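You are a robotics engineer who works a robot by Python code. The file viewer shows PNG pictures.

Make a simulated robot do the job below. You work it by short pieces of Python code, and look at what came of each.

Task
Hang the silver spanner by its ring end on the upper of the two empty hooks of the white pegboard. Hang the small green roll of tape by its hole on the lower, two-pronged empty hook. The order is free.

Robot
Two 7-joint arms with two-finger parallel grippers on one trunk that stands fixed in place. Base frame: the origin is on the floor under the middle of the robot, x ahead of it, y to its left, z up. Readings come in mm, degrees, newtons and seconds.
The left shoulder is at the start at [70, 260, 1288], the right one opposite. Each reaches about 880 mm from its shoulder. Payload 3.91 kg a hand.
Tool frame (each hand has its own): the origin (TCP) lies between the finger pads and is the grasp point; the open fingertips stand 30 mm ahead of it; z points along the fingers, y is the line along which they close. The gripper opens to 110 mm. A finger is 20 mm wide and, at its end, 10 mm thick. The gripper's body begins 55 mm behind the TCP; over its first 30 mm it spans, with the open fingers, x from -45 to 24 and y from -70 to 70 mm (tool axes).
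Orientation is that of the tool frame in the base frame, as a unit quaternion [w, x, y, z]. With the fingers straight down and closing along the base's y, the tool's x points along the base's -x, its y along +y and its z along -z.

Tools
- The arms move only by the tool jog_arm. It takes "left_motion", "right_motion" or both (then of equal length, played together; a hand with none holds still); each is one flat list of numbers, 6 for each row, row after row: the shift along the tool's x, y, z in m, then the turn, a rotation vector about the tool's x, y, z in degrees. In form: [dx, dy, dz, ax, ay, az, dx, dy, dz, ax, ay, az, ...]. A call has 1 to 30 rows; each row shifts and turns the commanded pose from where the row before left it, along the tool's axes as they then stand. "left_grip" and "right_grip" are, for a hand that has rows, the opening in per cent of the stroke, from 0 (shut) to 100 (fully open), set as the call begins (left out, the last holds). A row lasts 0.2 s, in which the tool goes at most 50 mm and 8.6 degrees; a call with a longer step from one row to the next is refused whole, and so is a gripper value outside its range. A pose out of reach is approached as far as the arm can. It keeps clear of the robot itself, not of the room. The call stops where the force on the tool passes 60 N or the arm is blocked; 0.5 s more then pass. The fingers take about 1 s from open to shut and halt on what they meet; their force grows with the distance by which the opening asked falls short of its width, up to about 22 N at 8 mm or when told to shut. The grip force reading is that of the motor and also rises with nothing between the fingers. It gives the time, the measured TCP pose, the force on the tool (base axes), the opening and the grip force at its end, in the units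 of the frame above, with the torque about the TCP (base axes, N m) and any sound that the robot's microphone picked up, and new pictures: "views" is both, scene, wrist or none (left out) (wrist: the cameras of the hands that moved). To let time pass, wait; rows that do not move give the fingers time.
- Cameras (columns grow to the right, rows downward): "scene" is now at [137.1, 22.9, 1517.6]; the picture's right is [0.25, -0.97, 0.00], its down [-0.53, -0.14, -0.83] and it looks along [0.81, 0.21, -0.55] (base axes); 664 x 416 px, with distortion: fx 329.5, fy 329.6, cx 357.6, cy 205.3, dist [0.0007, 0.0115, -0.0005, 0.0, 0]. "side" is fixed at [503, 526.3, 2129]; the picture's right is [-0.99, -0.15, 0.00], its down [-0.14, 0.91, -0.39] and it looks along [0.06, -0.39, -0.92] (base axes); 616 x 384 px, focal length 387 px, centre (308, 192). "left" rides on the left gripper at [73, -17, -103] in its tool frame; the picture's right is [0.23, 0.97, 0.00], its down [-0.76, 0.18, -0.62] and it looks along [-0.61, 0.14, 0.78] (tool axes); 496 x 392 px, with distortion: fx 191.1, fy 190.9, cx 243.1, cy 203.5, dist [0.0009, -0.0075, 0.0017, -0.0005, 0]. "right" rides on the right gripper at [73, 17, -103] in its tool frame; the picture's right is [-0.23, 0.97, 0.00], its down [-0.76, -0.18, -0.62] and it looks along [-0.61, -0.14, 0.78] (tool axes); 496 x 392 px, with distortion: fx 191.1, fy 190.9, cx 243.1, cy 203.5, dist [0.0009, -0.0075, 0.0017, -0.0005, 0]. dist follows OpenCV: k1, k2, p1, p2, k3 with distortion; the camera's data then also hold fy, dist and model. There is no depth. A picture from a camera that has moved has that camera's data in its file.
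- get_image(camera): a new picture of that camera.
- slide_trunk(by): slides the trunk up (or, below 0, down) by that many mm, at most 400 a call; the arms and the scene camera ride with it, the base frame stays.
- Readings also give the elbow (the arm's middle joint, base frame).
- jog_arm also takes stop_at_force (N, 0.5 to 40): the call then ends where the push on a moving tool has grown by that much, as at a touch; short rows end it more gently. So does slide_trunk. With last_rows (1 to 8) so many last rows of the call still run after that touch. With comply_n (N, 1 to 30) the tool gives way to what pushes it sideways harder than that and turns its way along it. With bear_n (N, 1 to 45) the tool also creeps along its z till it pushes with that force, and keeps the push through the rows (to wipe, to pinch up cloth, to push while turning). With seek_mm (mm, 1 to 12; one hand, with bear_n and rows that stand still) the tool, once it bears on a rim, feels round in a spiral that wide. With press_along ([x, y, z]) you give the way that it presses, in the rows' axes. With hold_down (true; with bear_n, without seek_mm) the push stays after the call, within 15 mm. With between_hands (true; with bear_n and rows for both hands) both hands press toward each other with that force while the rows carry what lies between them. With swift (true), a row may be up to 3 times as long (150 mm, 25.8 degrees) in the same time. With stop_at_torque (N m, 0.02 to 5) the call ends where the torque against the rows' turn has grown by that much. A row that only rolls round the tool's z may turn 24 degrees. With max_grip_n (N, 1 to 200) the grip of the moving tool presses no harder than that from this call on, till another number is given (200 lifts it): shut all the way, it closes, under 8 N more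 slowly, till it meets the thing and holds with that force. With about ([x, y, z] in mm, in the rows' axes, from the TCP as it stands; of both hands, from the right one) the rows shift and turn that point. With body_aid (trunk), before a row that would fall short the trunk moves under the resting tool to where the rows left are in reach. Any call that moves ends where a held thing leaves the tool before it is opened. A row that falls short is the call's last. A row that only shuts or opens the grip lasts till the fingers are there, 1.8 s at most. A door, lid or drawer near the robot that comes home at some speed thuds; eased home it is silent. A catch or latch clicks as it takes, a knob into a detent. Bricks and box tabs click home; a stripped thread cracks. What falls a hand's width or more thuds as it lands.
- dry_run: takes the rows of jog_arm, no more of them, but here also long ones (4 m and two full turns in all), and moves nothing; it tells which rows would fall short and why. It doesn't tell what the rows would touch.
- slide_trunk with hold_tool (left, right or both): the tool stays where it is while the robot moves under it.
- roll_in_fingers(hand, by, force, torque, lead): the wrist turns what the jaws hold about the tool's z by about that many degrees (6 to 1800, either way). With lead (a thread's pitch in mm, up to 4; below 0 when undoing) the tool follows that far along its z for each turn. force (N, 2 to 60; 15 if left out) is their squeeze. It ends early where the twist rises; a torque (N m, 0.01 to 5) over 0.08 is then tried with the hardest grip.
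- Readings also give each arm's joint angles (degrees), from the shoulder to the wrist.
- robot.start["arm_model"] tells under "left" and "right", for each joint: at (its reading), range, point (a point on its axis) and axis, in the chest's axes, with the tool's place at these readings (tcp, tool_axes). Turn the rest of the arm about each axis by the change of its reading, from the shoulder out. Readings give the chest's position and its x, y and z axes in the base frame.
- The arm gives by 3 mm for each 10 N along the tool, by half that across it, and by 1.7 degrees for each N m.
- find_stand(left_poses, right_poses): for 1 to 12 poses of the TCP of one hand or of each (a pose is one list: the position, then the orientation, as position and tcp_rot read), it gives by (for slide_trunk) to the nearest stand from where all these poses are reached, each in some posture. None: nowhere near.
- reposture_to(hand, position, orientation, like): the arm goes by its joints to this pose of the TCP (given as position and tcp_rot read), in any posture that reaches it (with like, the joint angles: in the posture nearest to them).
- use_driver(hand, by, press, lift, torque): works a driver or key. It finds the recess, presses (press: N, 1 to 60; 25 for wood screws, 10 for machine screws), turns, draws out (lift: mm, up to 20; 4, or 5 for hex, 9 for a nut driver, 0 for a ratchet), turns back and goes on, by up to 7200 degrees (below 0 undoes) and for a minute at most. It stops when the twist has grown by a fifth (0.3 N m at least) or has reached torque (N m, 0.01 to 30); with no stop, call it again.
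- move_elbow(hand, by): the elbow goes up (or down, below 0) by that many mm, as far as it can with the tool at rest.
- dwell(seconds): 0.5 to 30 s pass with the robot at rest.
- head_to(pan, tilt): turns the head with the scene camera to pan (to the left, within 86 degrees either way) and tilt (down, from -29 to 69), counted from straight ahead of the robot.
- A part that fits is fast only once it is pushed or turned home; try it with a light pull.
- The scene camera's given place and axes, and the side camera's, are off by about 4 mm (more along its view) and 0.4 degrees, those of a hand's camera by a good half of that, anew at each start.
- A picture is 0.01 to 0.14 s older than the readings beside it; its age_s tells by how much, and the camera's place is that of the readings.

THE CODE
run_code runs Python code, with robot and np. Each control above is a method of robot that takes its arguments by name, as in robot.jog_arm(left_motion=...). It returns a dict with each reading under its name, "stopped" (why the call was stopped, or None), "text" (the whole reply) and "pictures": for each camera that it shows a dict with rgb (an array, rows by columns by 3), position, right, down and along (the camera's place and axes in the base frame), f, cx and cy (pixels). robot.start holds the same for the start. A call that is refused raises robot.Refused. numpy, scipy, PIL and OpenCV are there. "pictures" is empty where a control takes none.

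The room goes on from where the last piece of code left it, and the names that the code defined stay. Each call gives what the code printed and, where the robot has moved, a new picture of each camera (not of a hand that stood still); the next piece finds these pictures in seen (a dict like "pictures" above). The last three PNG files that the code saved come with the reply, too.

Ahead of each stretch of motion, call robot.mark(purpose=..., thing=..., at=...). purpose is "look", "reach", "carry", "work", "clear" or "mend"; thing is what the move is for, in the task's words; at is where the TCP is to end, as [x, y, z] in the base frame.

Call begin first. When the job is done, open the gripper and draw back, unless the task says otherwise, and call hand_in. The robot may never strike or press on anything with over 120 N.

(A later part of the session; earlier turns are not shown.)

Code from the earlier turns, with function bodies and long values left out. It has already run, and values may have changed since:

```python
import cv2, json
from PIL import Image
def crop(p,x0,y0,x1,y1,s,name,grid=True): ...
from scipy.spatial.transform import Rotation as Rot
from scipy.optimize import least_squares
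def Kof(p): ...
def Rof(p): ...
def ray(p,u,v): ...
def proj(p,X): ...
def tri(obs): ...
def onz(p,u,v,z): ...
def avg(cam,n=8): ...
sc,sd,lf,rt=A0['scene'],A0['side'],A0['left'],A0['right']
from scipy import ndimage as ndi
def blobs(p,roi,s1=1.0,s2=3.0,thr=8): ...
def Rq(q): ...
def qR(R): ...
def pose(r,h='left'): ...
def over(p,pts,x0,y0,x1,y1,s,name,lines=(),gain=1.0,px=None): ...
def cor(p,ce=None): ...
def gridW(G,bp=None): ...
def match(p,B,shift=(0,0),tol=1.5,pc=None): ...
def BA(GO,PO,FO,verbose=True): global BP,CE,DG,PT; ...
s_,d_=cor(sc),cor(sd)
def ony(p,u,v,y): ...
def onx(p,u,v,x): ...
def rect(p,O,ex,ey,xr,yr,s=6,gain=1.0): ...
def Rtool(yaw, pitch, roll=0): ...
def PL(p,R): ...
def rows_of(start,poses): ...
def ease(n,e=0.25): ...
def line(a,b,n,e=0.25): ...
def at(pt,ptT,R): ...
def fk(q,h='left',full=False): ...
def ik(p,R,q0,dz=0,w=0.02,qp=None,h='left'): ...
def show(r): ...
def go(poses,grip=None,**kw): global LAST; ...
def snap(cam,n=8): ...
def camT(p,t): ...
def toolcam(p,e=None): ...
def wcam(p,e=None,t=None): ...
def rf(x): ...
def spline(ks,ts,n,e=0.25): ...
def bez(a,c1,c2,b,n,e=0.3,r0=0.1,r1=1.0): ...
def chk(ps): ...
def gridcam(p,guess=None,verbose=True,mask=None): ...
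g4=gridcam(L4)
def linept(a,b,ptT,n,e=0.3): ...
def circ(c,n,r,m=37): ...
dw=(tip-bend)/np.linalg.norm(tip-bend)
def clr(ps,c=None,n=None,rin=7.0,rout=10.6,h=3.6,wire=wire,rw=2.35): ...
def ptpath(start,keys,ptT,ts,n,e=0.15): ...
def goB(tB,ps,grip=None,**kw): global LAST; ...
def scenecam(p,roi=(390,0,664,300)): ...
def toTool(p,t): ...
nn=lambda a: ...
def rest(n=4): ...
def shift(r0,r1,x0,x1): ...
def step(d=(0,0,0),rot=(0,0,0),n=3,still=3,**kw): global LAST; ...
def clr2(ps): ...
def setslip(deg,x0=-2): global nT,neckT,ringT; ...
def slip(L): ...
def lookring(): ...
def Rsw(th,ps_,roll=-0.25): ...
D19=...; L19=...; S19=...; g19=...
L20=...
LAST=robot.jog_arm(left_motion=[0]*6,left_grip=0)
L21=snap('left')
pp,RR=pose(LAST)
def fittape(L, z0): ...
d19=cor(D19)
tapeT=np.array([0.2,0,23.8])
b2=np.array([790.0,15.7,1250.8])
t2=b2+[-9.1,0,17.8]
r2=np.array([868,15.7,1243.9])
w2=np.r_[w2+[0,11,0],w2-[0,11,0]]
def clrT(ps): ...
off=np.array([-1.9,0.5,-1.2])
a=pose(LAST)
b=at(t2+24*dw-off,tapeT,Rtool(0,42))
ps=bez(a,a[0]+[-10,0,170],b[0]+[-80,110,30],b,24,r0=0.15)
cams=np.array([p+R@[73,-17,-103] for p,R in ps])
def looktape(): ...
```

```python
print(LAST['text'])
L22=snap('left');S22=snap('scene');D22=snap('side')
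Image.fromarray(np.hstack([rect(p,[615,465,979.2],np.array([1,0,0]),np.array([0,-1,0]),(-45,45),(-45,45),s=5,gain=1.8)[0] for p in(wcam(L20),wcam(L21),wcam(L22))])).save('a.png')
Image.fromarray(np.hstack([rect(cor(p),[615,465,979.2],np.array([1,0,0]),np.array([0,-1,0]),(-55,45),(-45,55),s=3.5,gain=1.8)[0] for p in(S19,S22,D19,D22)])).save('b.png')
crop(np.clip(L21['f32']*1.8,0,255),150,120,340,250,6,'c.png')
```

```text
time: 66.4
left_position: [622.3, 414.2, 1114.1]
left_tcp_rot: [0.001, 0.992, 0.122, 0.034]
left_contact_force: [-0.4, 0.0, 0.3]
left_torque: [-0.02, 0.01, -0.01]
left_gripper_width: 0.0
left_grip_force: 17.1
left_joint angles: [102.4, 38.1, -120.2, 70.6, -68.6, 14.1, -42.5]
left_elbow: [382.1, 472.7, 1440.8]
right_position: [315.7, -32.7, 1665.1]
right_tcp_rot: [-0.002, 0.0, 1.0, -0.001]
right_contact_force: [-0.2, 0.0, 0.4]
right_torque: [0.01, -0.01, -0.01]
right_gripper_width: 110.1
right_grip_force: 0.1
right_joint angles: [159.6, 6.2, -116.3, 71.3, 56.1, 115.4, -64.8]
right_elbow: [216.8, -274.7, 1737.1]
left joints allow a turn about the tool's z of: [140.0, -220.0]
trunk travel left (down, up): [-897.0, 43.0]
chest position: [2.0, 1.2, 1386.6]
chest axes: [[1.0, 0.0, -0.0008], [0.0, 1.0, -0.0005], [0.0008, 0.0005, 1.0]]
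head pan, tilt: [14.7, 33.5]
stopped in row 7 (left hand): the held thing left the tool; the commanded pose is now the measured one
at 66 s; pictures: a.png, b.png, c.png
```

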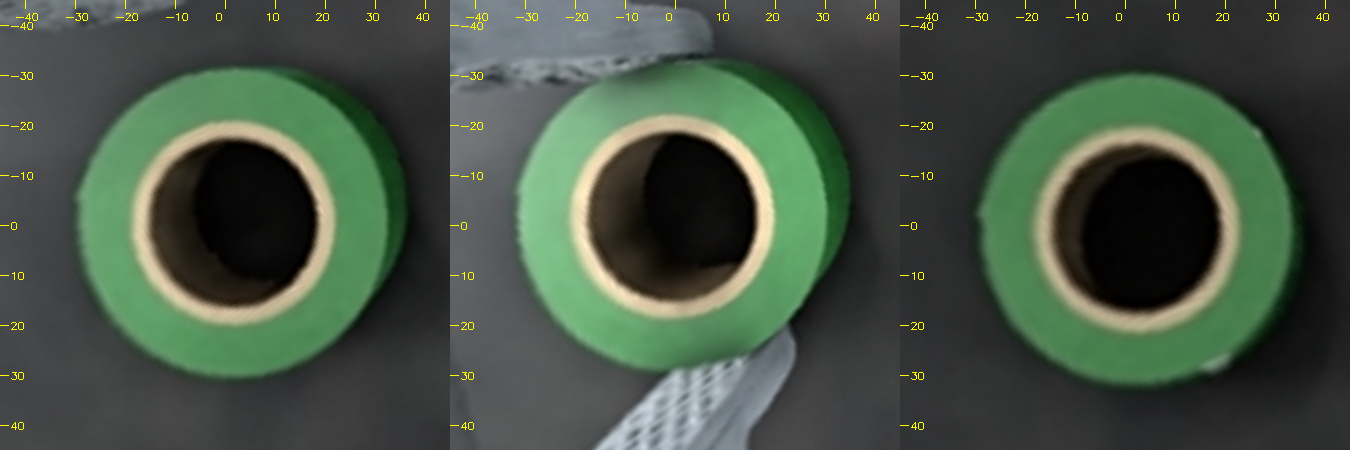

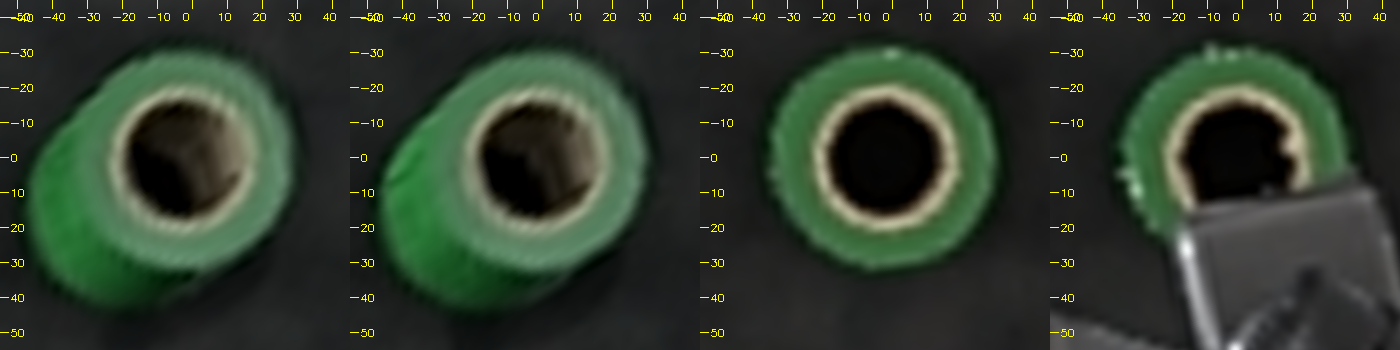

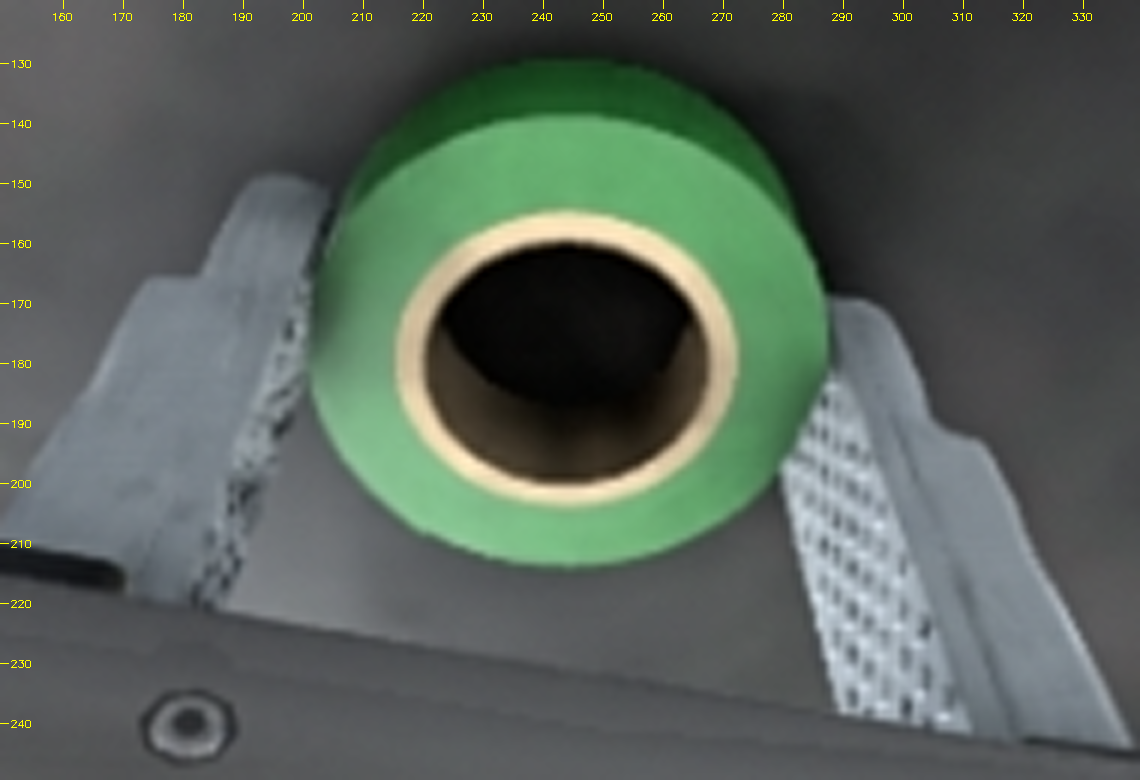

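```python
a=pose(LAST);b=(np.array([616.3,464.8,992.]),Rtool(15,90))
ps=bez(a,a[0]+[-3,30,-15],b[0]+[0,0,90],b,13,r0=0,r1=0.6)
robot.mark(purpose='mend',thing='small green roll of tape',at=b[0].tolist())
go(ps,grip=76)
L23=snap('left');pp,RR=pose(LAST)
Image.fromarray(fittape(L23,pp[2]-979.2)).save('a.png')
```

```text
t 69.5 stop None p [615.2 465.5 991.5] F [0.3, -0.2, 0.5] T [-0.01, -0.04, -0.01] w 83.5 gf 0.0 q [87.5, 35.0, -123.9, 51.8, -59.6, 19.2, -52.0] chest [0.1, 1.1, 1387.3] {}
  err [-1.1  0.7 -0.5] [-0.    0.    0.17]
core [ 1.68  0.35 20.39] 1.67
at 70 s; pictures: scene, left, side, a.png
```

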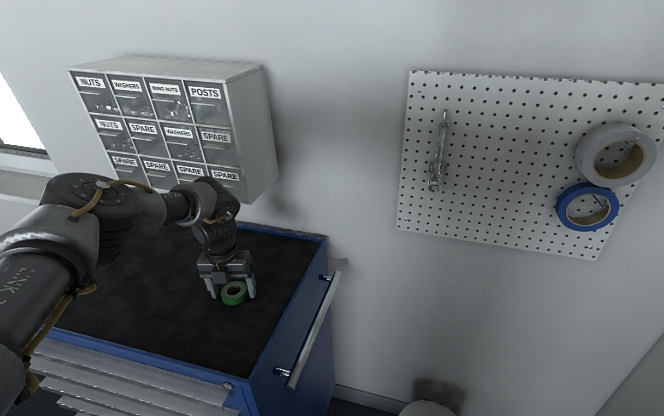

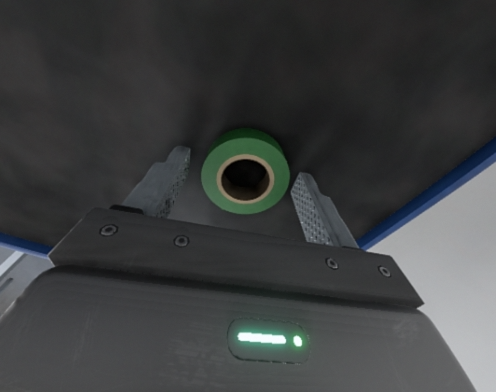

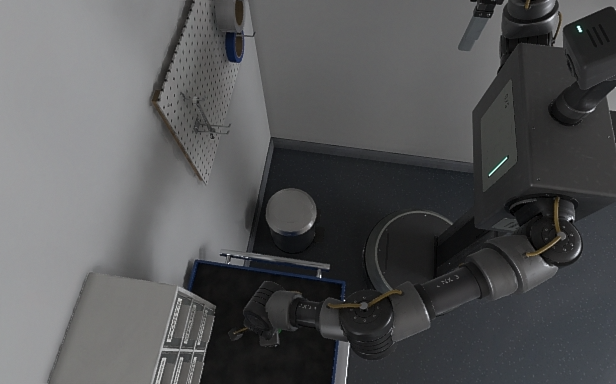

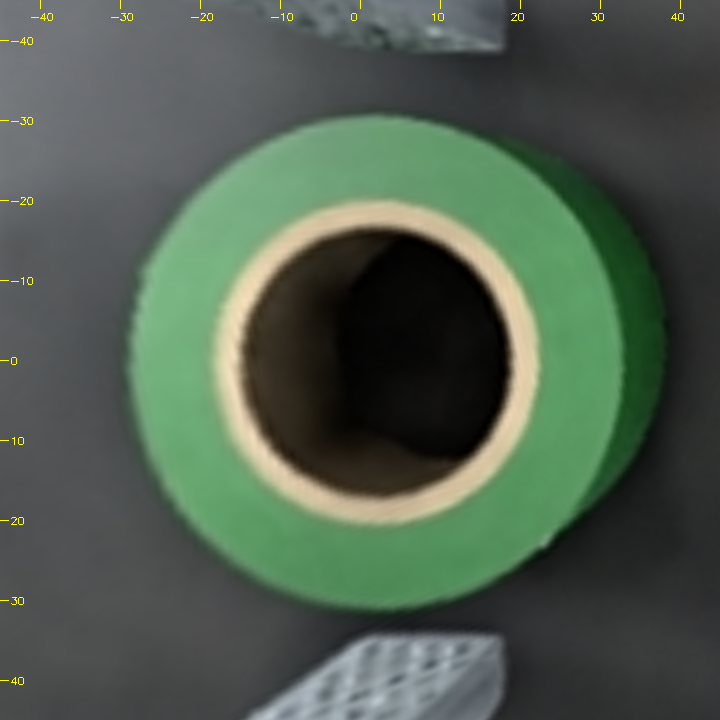

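```python
robot.mark(purpose='mend',thing='small green roll of tape',at=[617,465.7,1001.5])
step((1.8,0.3,0),n=1,still=5,left_grip=0)
L24=snap('left');fittape(L24,12.3)
step((0,0,-10),n=5,still=2,stop_at_force=10)
L25=snap('left');Image.fromarray(fittape(L25,12.3)).save('a.png')
```

```text
t 70.8 stop None p [617.3 464.8 993.2] F [0.3, 1.1, 0.6] T [-0.02, -0.01, 0.02] w 59.8 gf 21.5 q [87.5, 34.5, -124.0, 50.9, -59.7, 19.7, -52.3] chest [-0.0, 1.0, 1387.3] {'left_mean force': [0.26, -0.06, 0.9], 'right_mean force': [-0.22, -0.09, 0.16]}
core [ 0.12 -0.18 20.39] 0.09
t 72.4 stop None p [ 617.4  466.  1003.8] F [0.5, 0.5, 0.4] T [0.0, 0.01, 0.02] w 59.8 gf 21.7 q [88.7, 35.1, -123.8, 52.1, -60.7, 19.5, -52.2] chest [-0.0, 1.1, 1387.3] {'left_mean force': [-0.53, -0.59, -0.3], 'right_mean force': [0.19, -0.13, 0.06]}
core [ 0.11 -0.18 20.39] 0.09
at 72 s; pictures: scene, left, side, a.png
```

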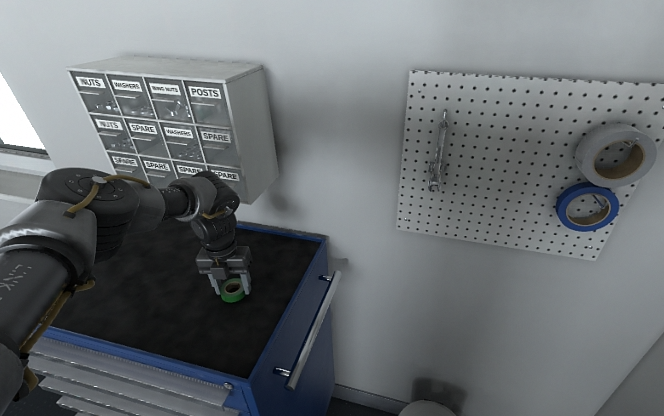

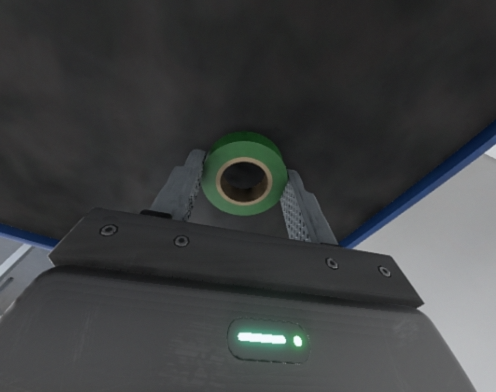

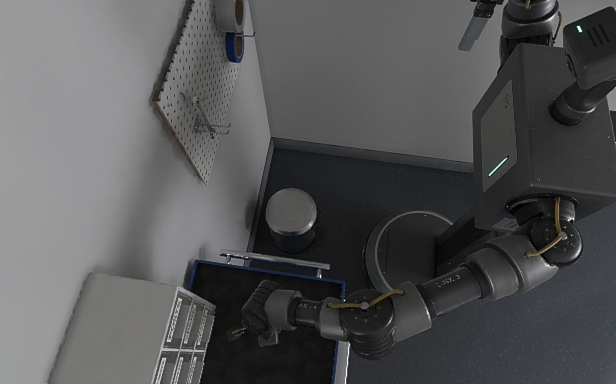

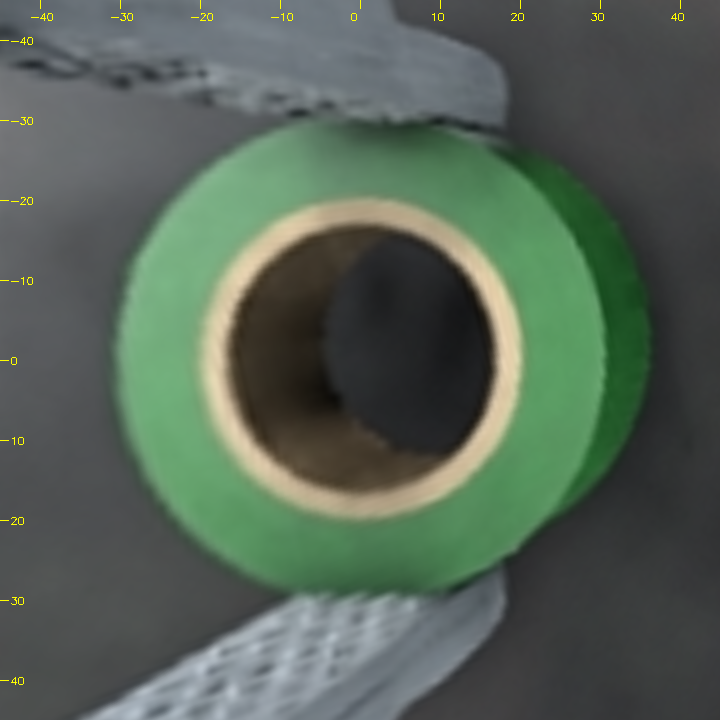

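```python
tapeT=np.array([-0.8,0,23.3])
a=pose(LAST);b=at(t2+24*dw-off,tapeT,Rtool(0,42))
ps=bez(a,a[0]+[-10,0,150],b[0]+[-80,110,30],b,30,r0=0.15)
robot.mark(purpose='carry',thing='small green roll of tape',at=b[0].tolist())
def looktape():
    L=snap('left');g=gridcam(L);tB=g['toolB'];c=tB[0]+tB[1]@tapeT;n=tB[1][:,2];fittape(L,13.8)
    print('tape',c,'ypr',Rot.from_matrix(tB[1]@Rtool(0,0).T).as_euler('ZYX',degrees=True),'clr',clrT([tB]))
    over(g,[v+[0,s,0] for v in(t2,b2,r2) for s in(-11,11)],195,105,295,220,9,'a.png',lines=[circ(c-9.5*n,n,17),circ(c+9.5*n,n,17)],gain=1.5)
    return L,g
if chk(ps):
    go(ps,grip=0)
    if not LAST['stopped']:
        L26,g26=looktape();D26=snap('side');crop(np.clip(D26['f32']*1.5,0,255),170,70,270,160,10,'b.png');crop(np.clip(L26['f32']*1.5,0,255),215,150,275,205,16,'c.png')
```

```text
max step 26.604117872215866 2.598424097261612 every row is in reach
t 79.1 stop None p [ 753.6   13.3 1306. ] F [-1.2, -1.1, -0.2] T [0.0, 0.04, 0.06] w 59.8 gf 22.3 q [111.6, -4.0, -112.1, 61.0, -59.8, -13.6, -23.7] chest [-0.1, 0.8, 1387.8] {}
  err [-1.51 -1.92 -1.36] [-0.12  0.1  -0.3 ]
n 136 rms 0.16 toolB-read [-2.23  0.18 -1.15] [0.06 0.3  0.2 ]
core [-0.88 -0.01 20.77] 0.07
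tape [ 768.04   13.43 1288.55] ypr [-0.15 42.4  -0.08] clr [11.16]
at 79 s; pictures: scene, left, side, a.png, b.png, c.png
```

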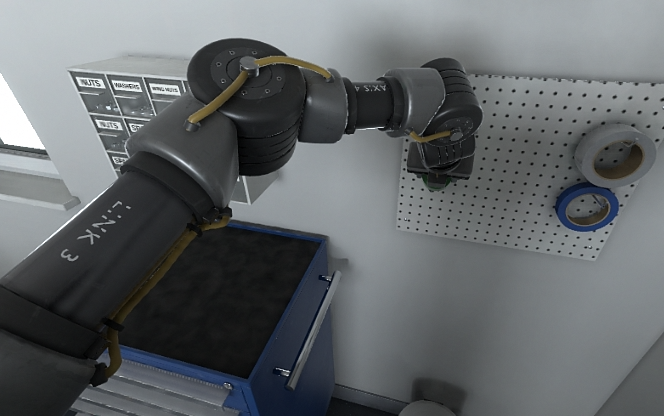

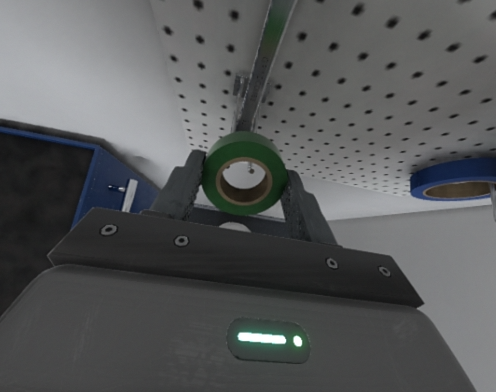

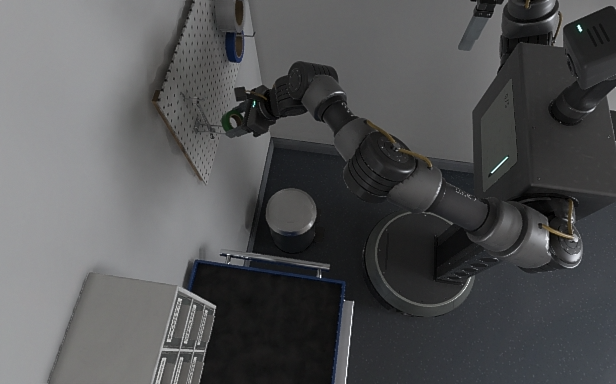

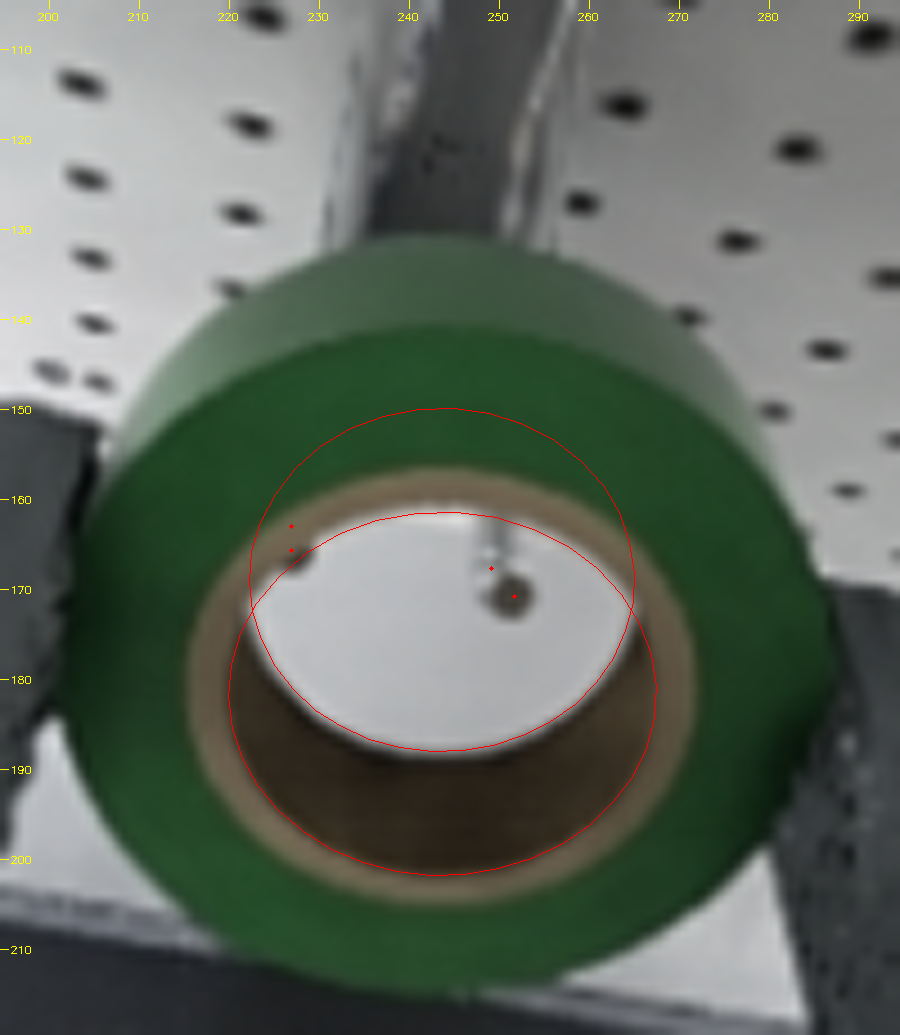

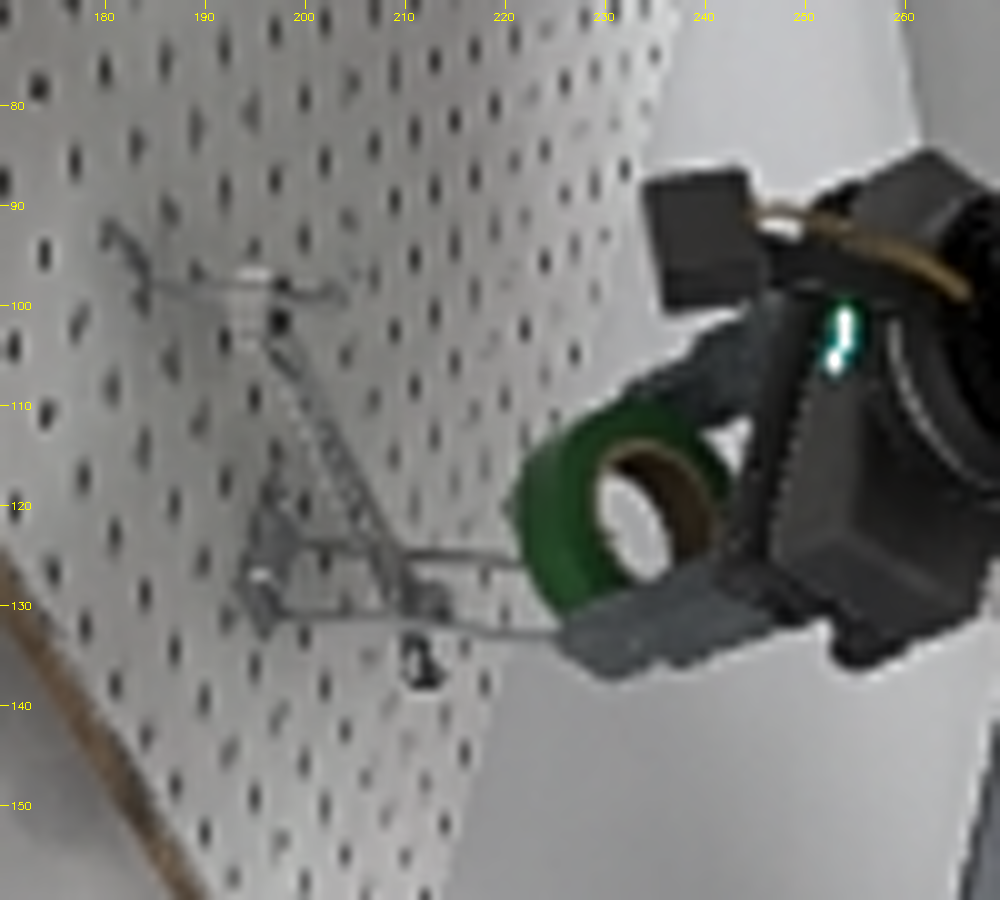

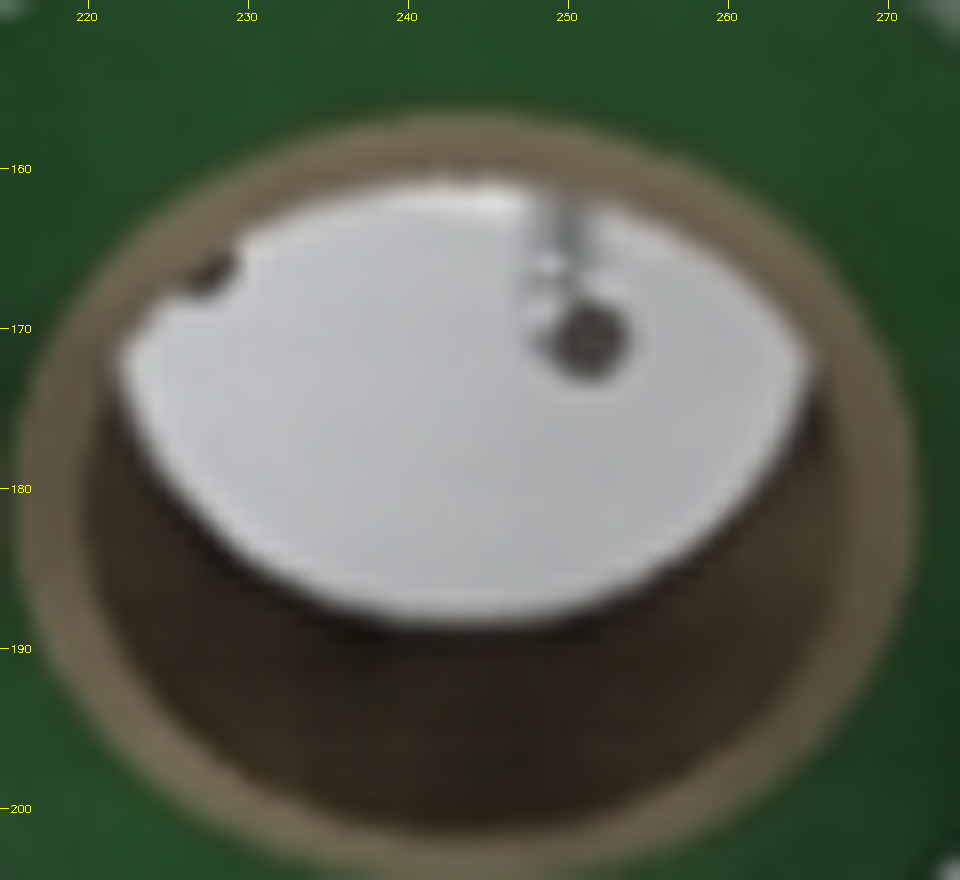

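```python
tB=g26['toolB'];Y=15.7
keys=[(t2+13*dw,Rtool(0,42)),(t2+1*dw,Rtool(0,42)),([785.3,Y,1259.8],Rtool(0,41)),([790,Y,1254.3],Rtool(0,35)),([795,Y,1251.2],Rtool(0,24)),([802,Y,1248.5],Rtool(0,11)),([807,Y,1243.5],Rtool(0,5))]
ps=ptpath(tB,keys,tapeT,[0,11,22,32,42,54,67,77],24,0.12)
ps+=[at([807.1,Y,z],tapeT,Rtool(0,5)) for z in(1242.6,1241.7,1240.9,1240.1,1240.1,1240.1)]
print(clrT(ps),robot.dry_run(left_motion=rows_of(tB,ps))['text'])
robot.mark(purpose='carry',thing='small green roll of tape',at=ps[-1][0].tolist())
goB(tB,ps,stop_at_force=3)
L27,g27=looktape();D27=snap('side');crop(np.clip(D27['f32']*1.5,0,255),170,70,270,160,10,'b.png')
```

```text
[10.3   8.38  5.67  3.53  2.75  2.77  2.82  2.84  2.87  2.82  2.78  2.83  2.92  3.01  3.09  3.17  3.19  3.23  3.27  3.23  3.06  2.66  2.25  2.02  1.59  1.1
  0.63  0.14  0.14  0.14] every row is in reach
t 85.2 stop None p [ 785.8   15.7 1243.9] F [-0.1, 1.4, 0.4] T [-0.01, -0.04, 0.01] w 59.8 gf 21.4 q [100.6, -4.4, -130.2, 69.8, -29.1, -59.7, -22.9] chest [-0.0, 1.2, 1387.2] {'left_mean force': [0.22, 1.64, 0.45], 'right_mean force': [0.25, 0.06, 0.15]}
n 115 rms 0.18 toolB-read [-2.16 -0.04 -1.27] [-0.11  0.27  0.32]
core [-0.87  0.01 20.76] 0.71
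tape [ 806.8    15.69 1239.92] ypr [0.08 4.72 0.12] clr [-0.05]
at 85 s; pictures: scene, left, side, a.png, b.png
```

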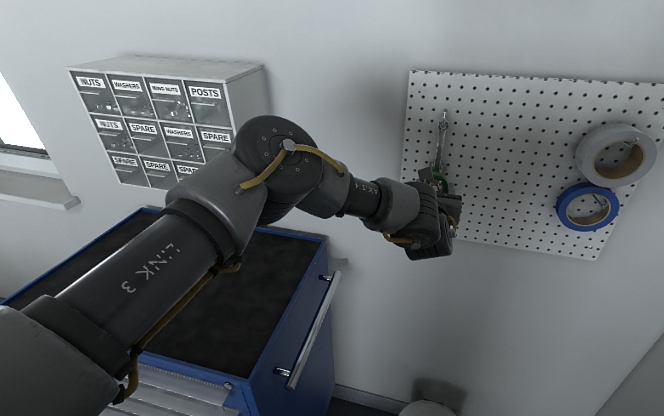

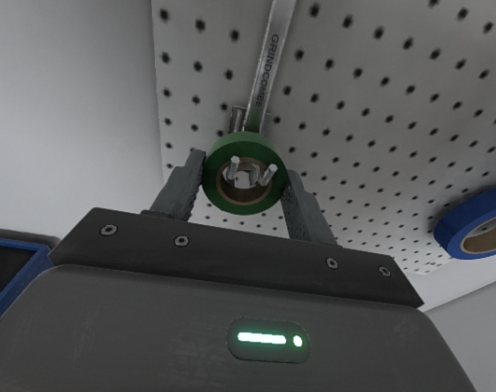

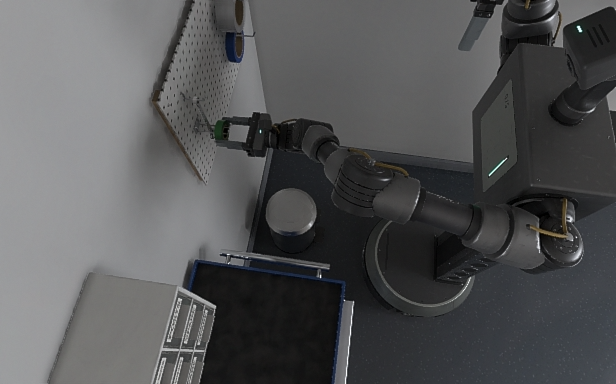

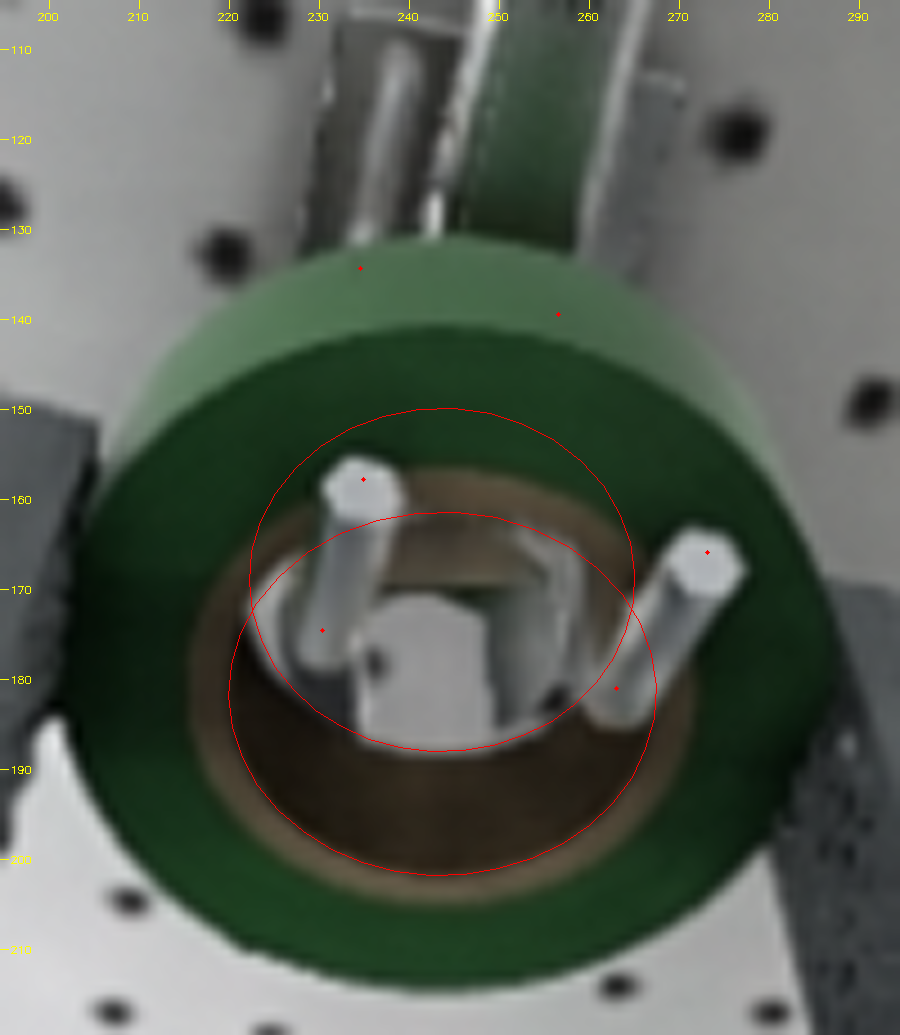

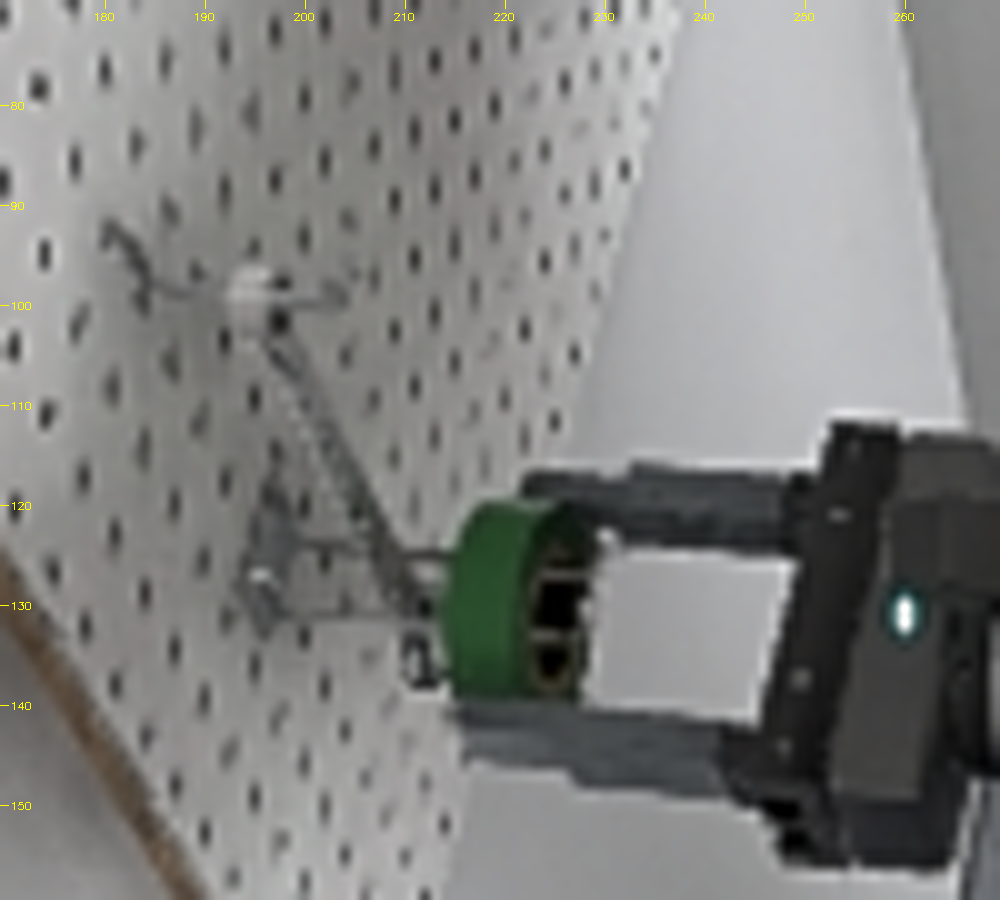

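```python
a=pose(LAST);b=(np.array([650,110,1265.]),Rtool(0,25))
ps=[a]*3+bez(a,a[0]+[-80,0,7],b[0]+[25,-60,-5],b,13,r0=0.3)
robot.mark(purpose='clear',thing='small green roll of tape',at=b[0].tolist())
if chk(ps):
    go(ps,grip=100)
    La=snap('left');r=robot.dwell(seconds=3);Lb=snap('left');print({k:v for k,v in r.items() if 'sound' in k})
    d=ndi.gaussian_filter(np.abs(La['f32']-Lb['f32']).mean(2),1);print('max change',d.max(),np.unravel_index(d.argmax(),d.shape))
    Sf=snap('scene');Df=snap('side')
    crop(np.clip(Lb['f32']*1.4,0,255),270,0,400,150,6,'a.png');crop(np.clip(Df['f32']*1.5,0,255),170,70,270,160,10,'b.png');crop(np.clip(Sf['f32']*1.3,0,255),395,100,485,215,8,'c.png')
```

```text
max step 18.169611378568817 2.9638360260269425 every row is in reach
t 89.6 stop None p [ 650.4  108.3 1264.3] F [0.1, -0.5, -0.4] T [-0.01, 0.03, -0.04] w 110.1 gf 0.0 q [104.4, 15.3, -104.4, 108.2, -79.4, -54.9, 4.1] chest [0.2, -0.1, 1386.5] {}
  err [ 0.4 -1.7 -0.7] [0.   0.07 0.  ]
{}
max change 23.795317594085834 (np.int64(57), np.int64(338))
at 93 s; pictures: scene, left, side, a.png, b.png, c.png
```

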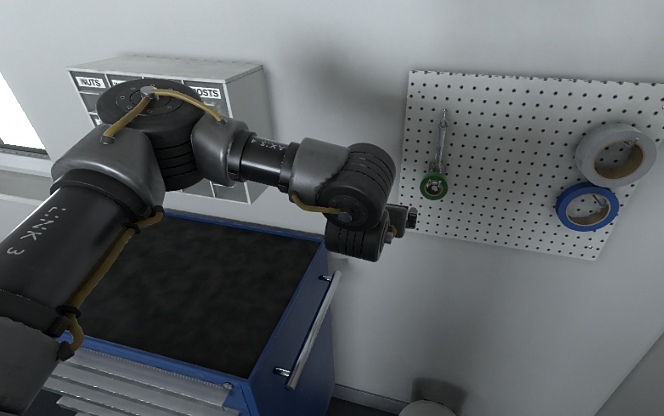

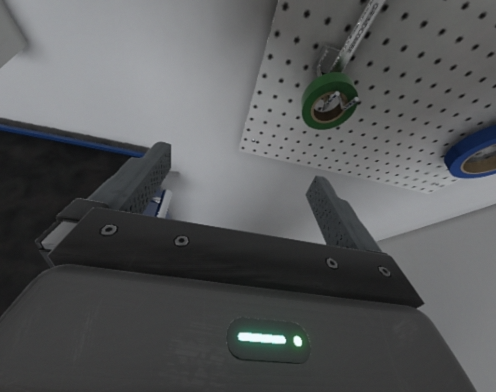

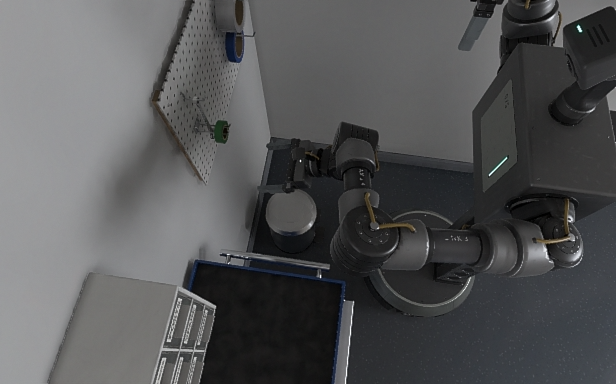

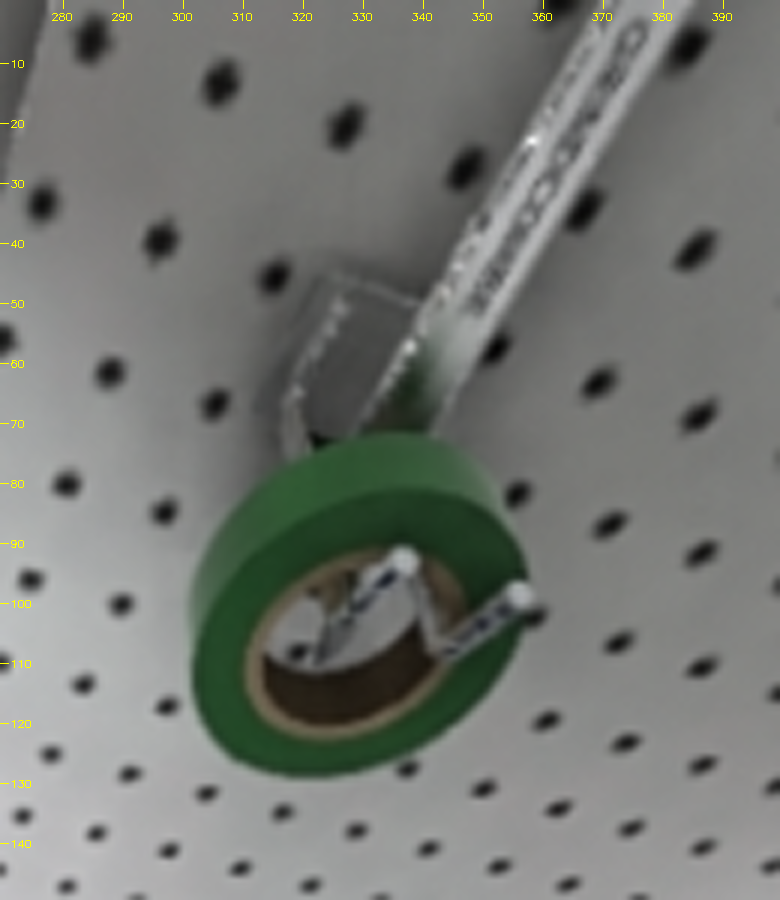

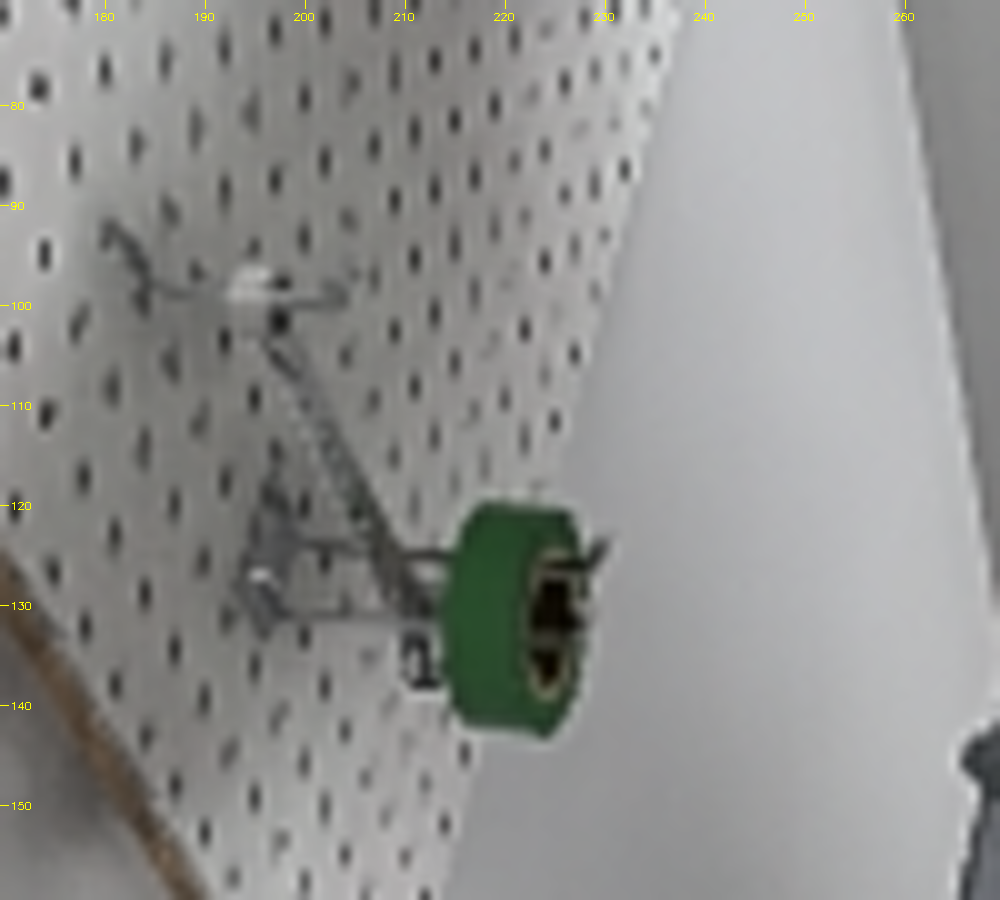

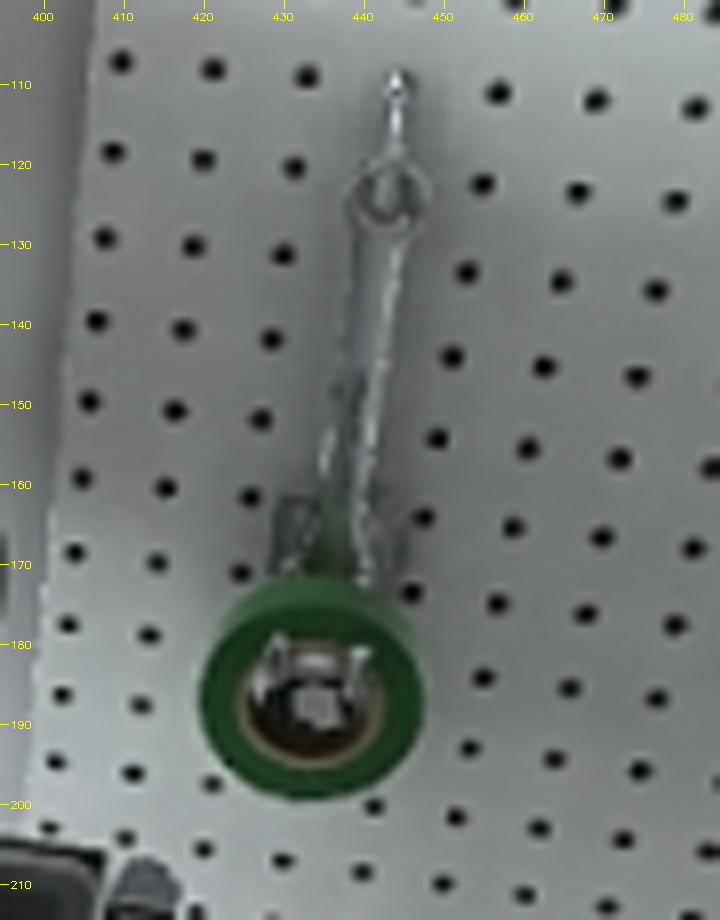

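```python
robot.dwell(seconds=3);Dg=snap('side');Lc=snap('left')
df=lambda a,b:ndi.gaussian_filter(np.abs(a['f32']-b['f32']).mean(2),1)
print('side',df(Df,Dg)[70:160,170:250].max(),'hand',df(Lb,Lc)[0:140,290:400].max(),'other rolls vs start',df(sd,Dg)[0:65,210:260].max())
```

```text
side 0.5344005144563163 hand 16.4948695393818 other rolls vs start 32.37621321593356
at 96 s; pictures: scene, side
```

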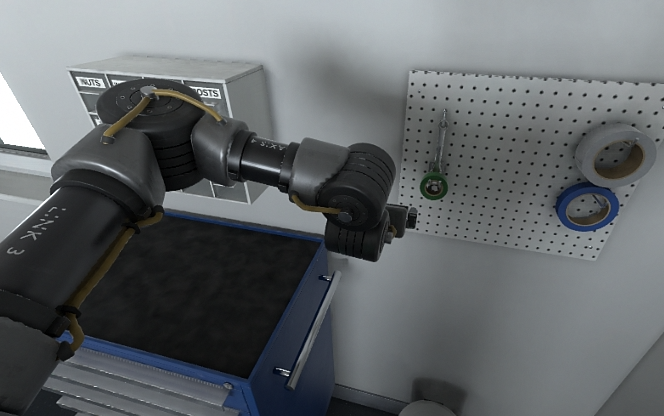

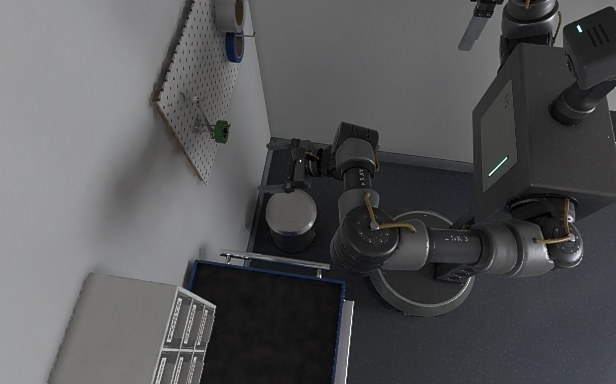

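```python
f=lambda p:cv2.resize(np.clip(p['f32'][0:70,205:265]*1.5,0,255).astype(np.uint8),None,fx=8,fy=8,interpolation=cv2.INTER_CUBIC)
Image.fromarray(np.hstack([f(sd),f(Dg)])).save('a.png')
d=df(sd,Dg)[0:65,210:260];print(np.unravel_index(d.argmax(),d.shape))
```

```text
(np.int64(32), np.int64(3))
at 96 s; pictures: a.png
```

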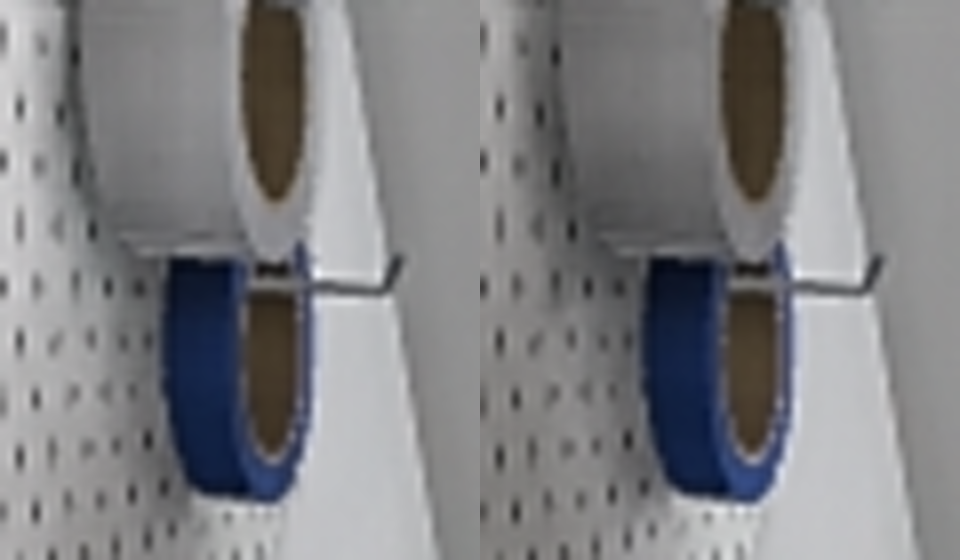

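Request:
hand_in()

```text
Handed in.
```

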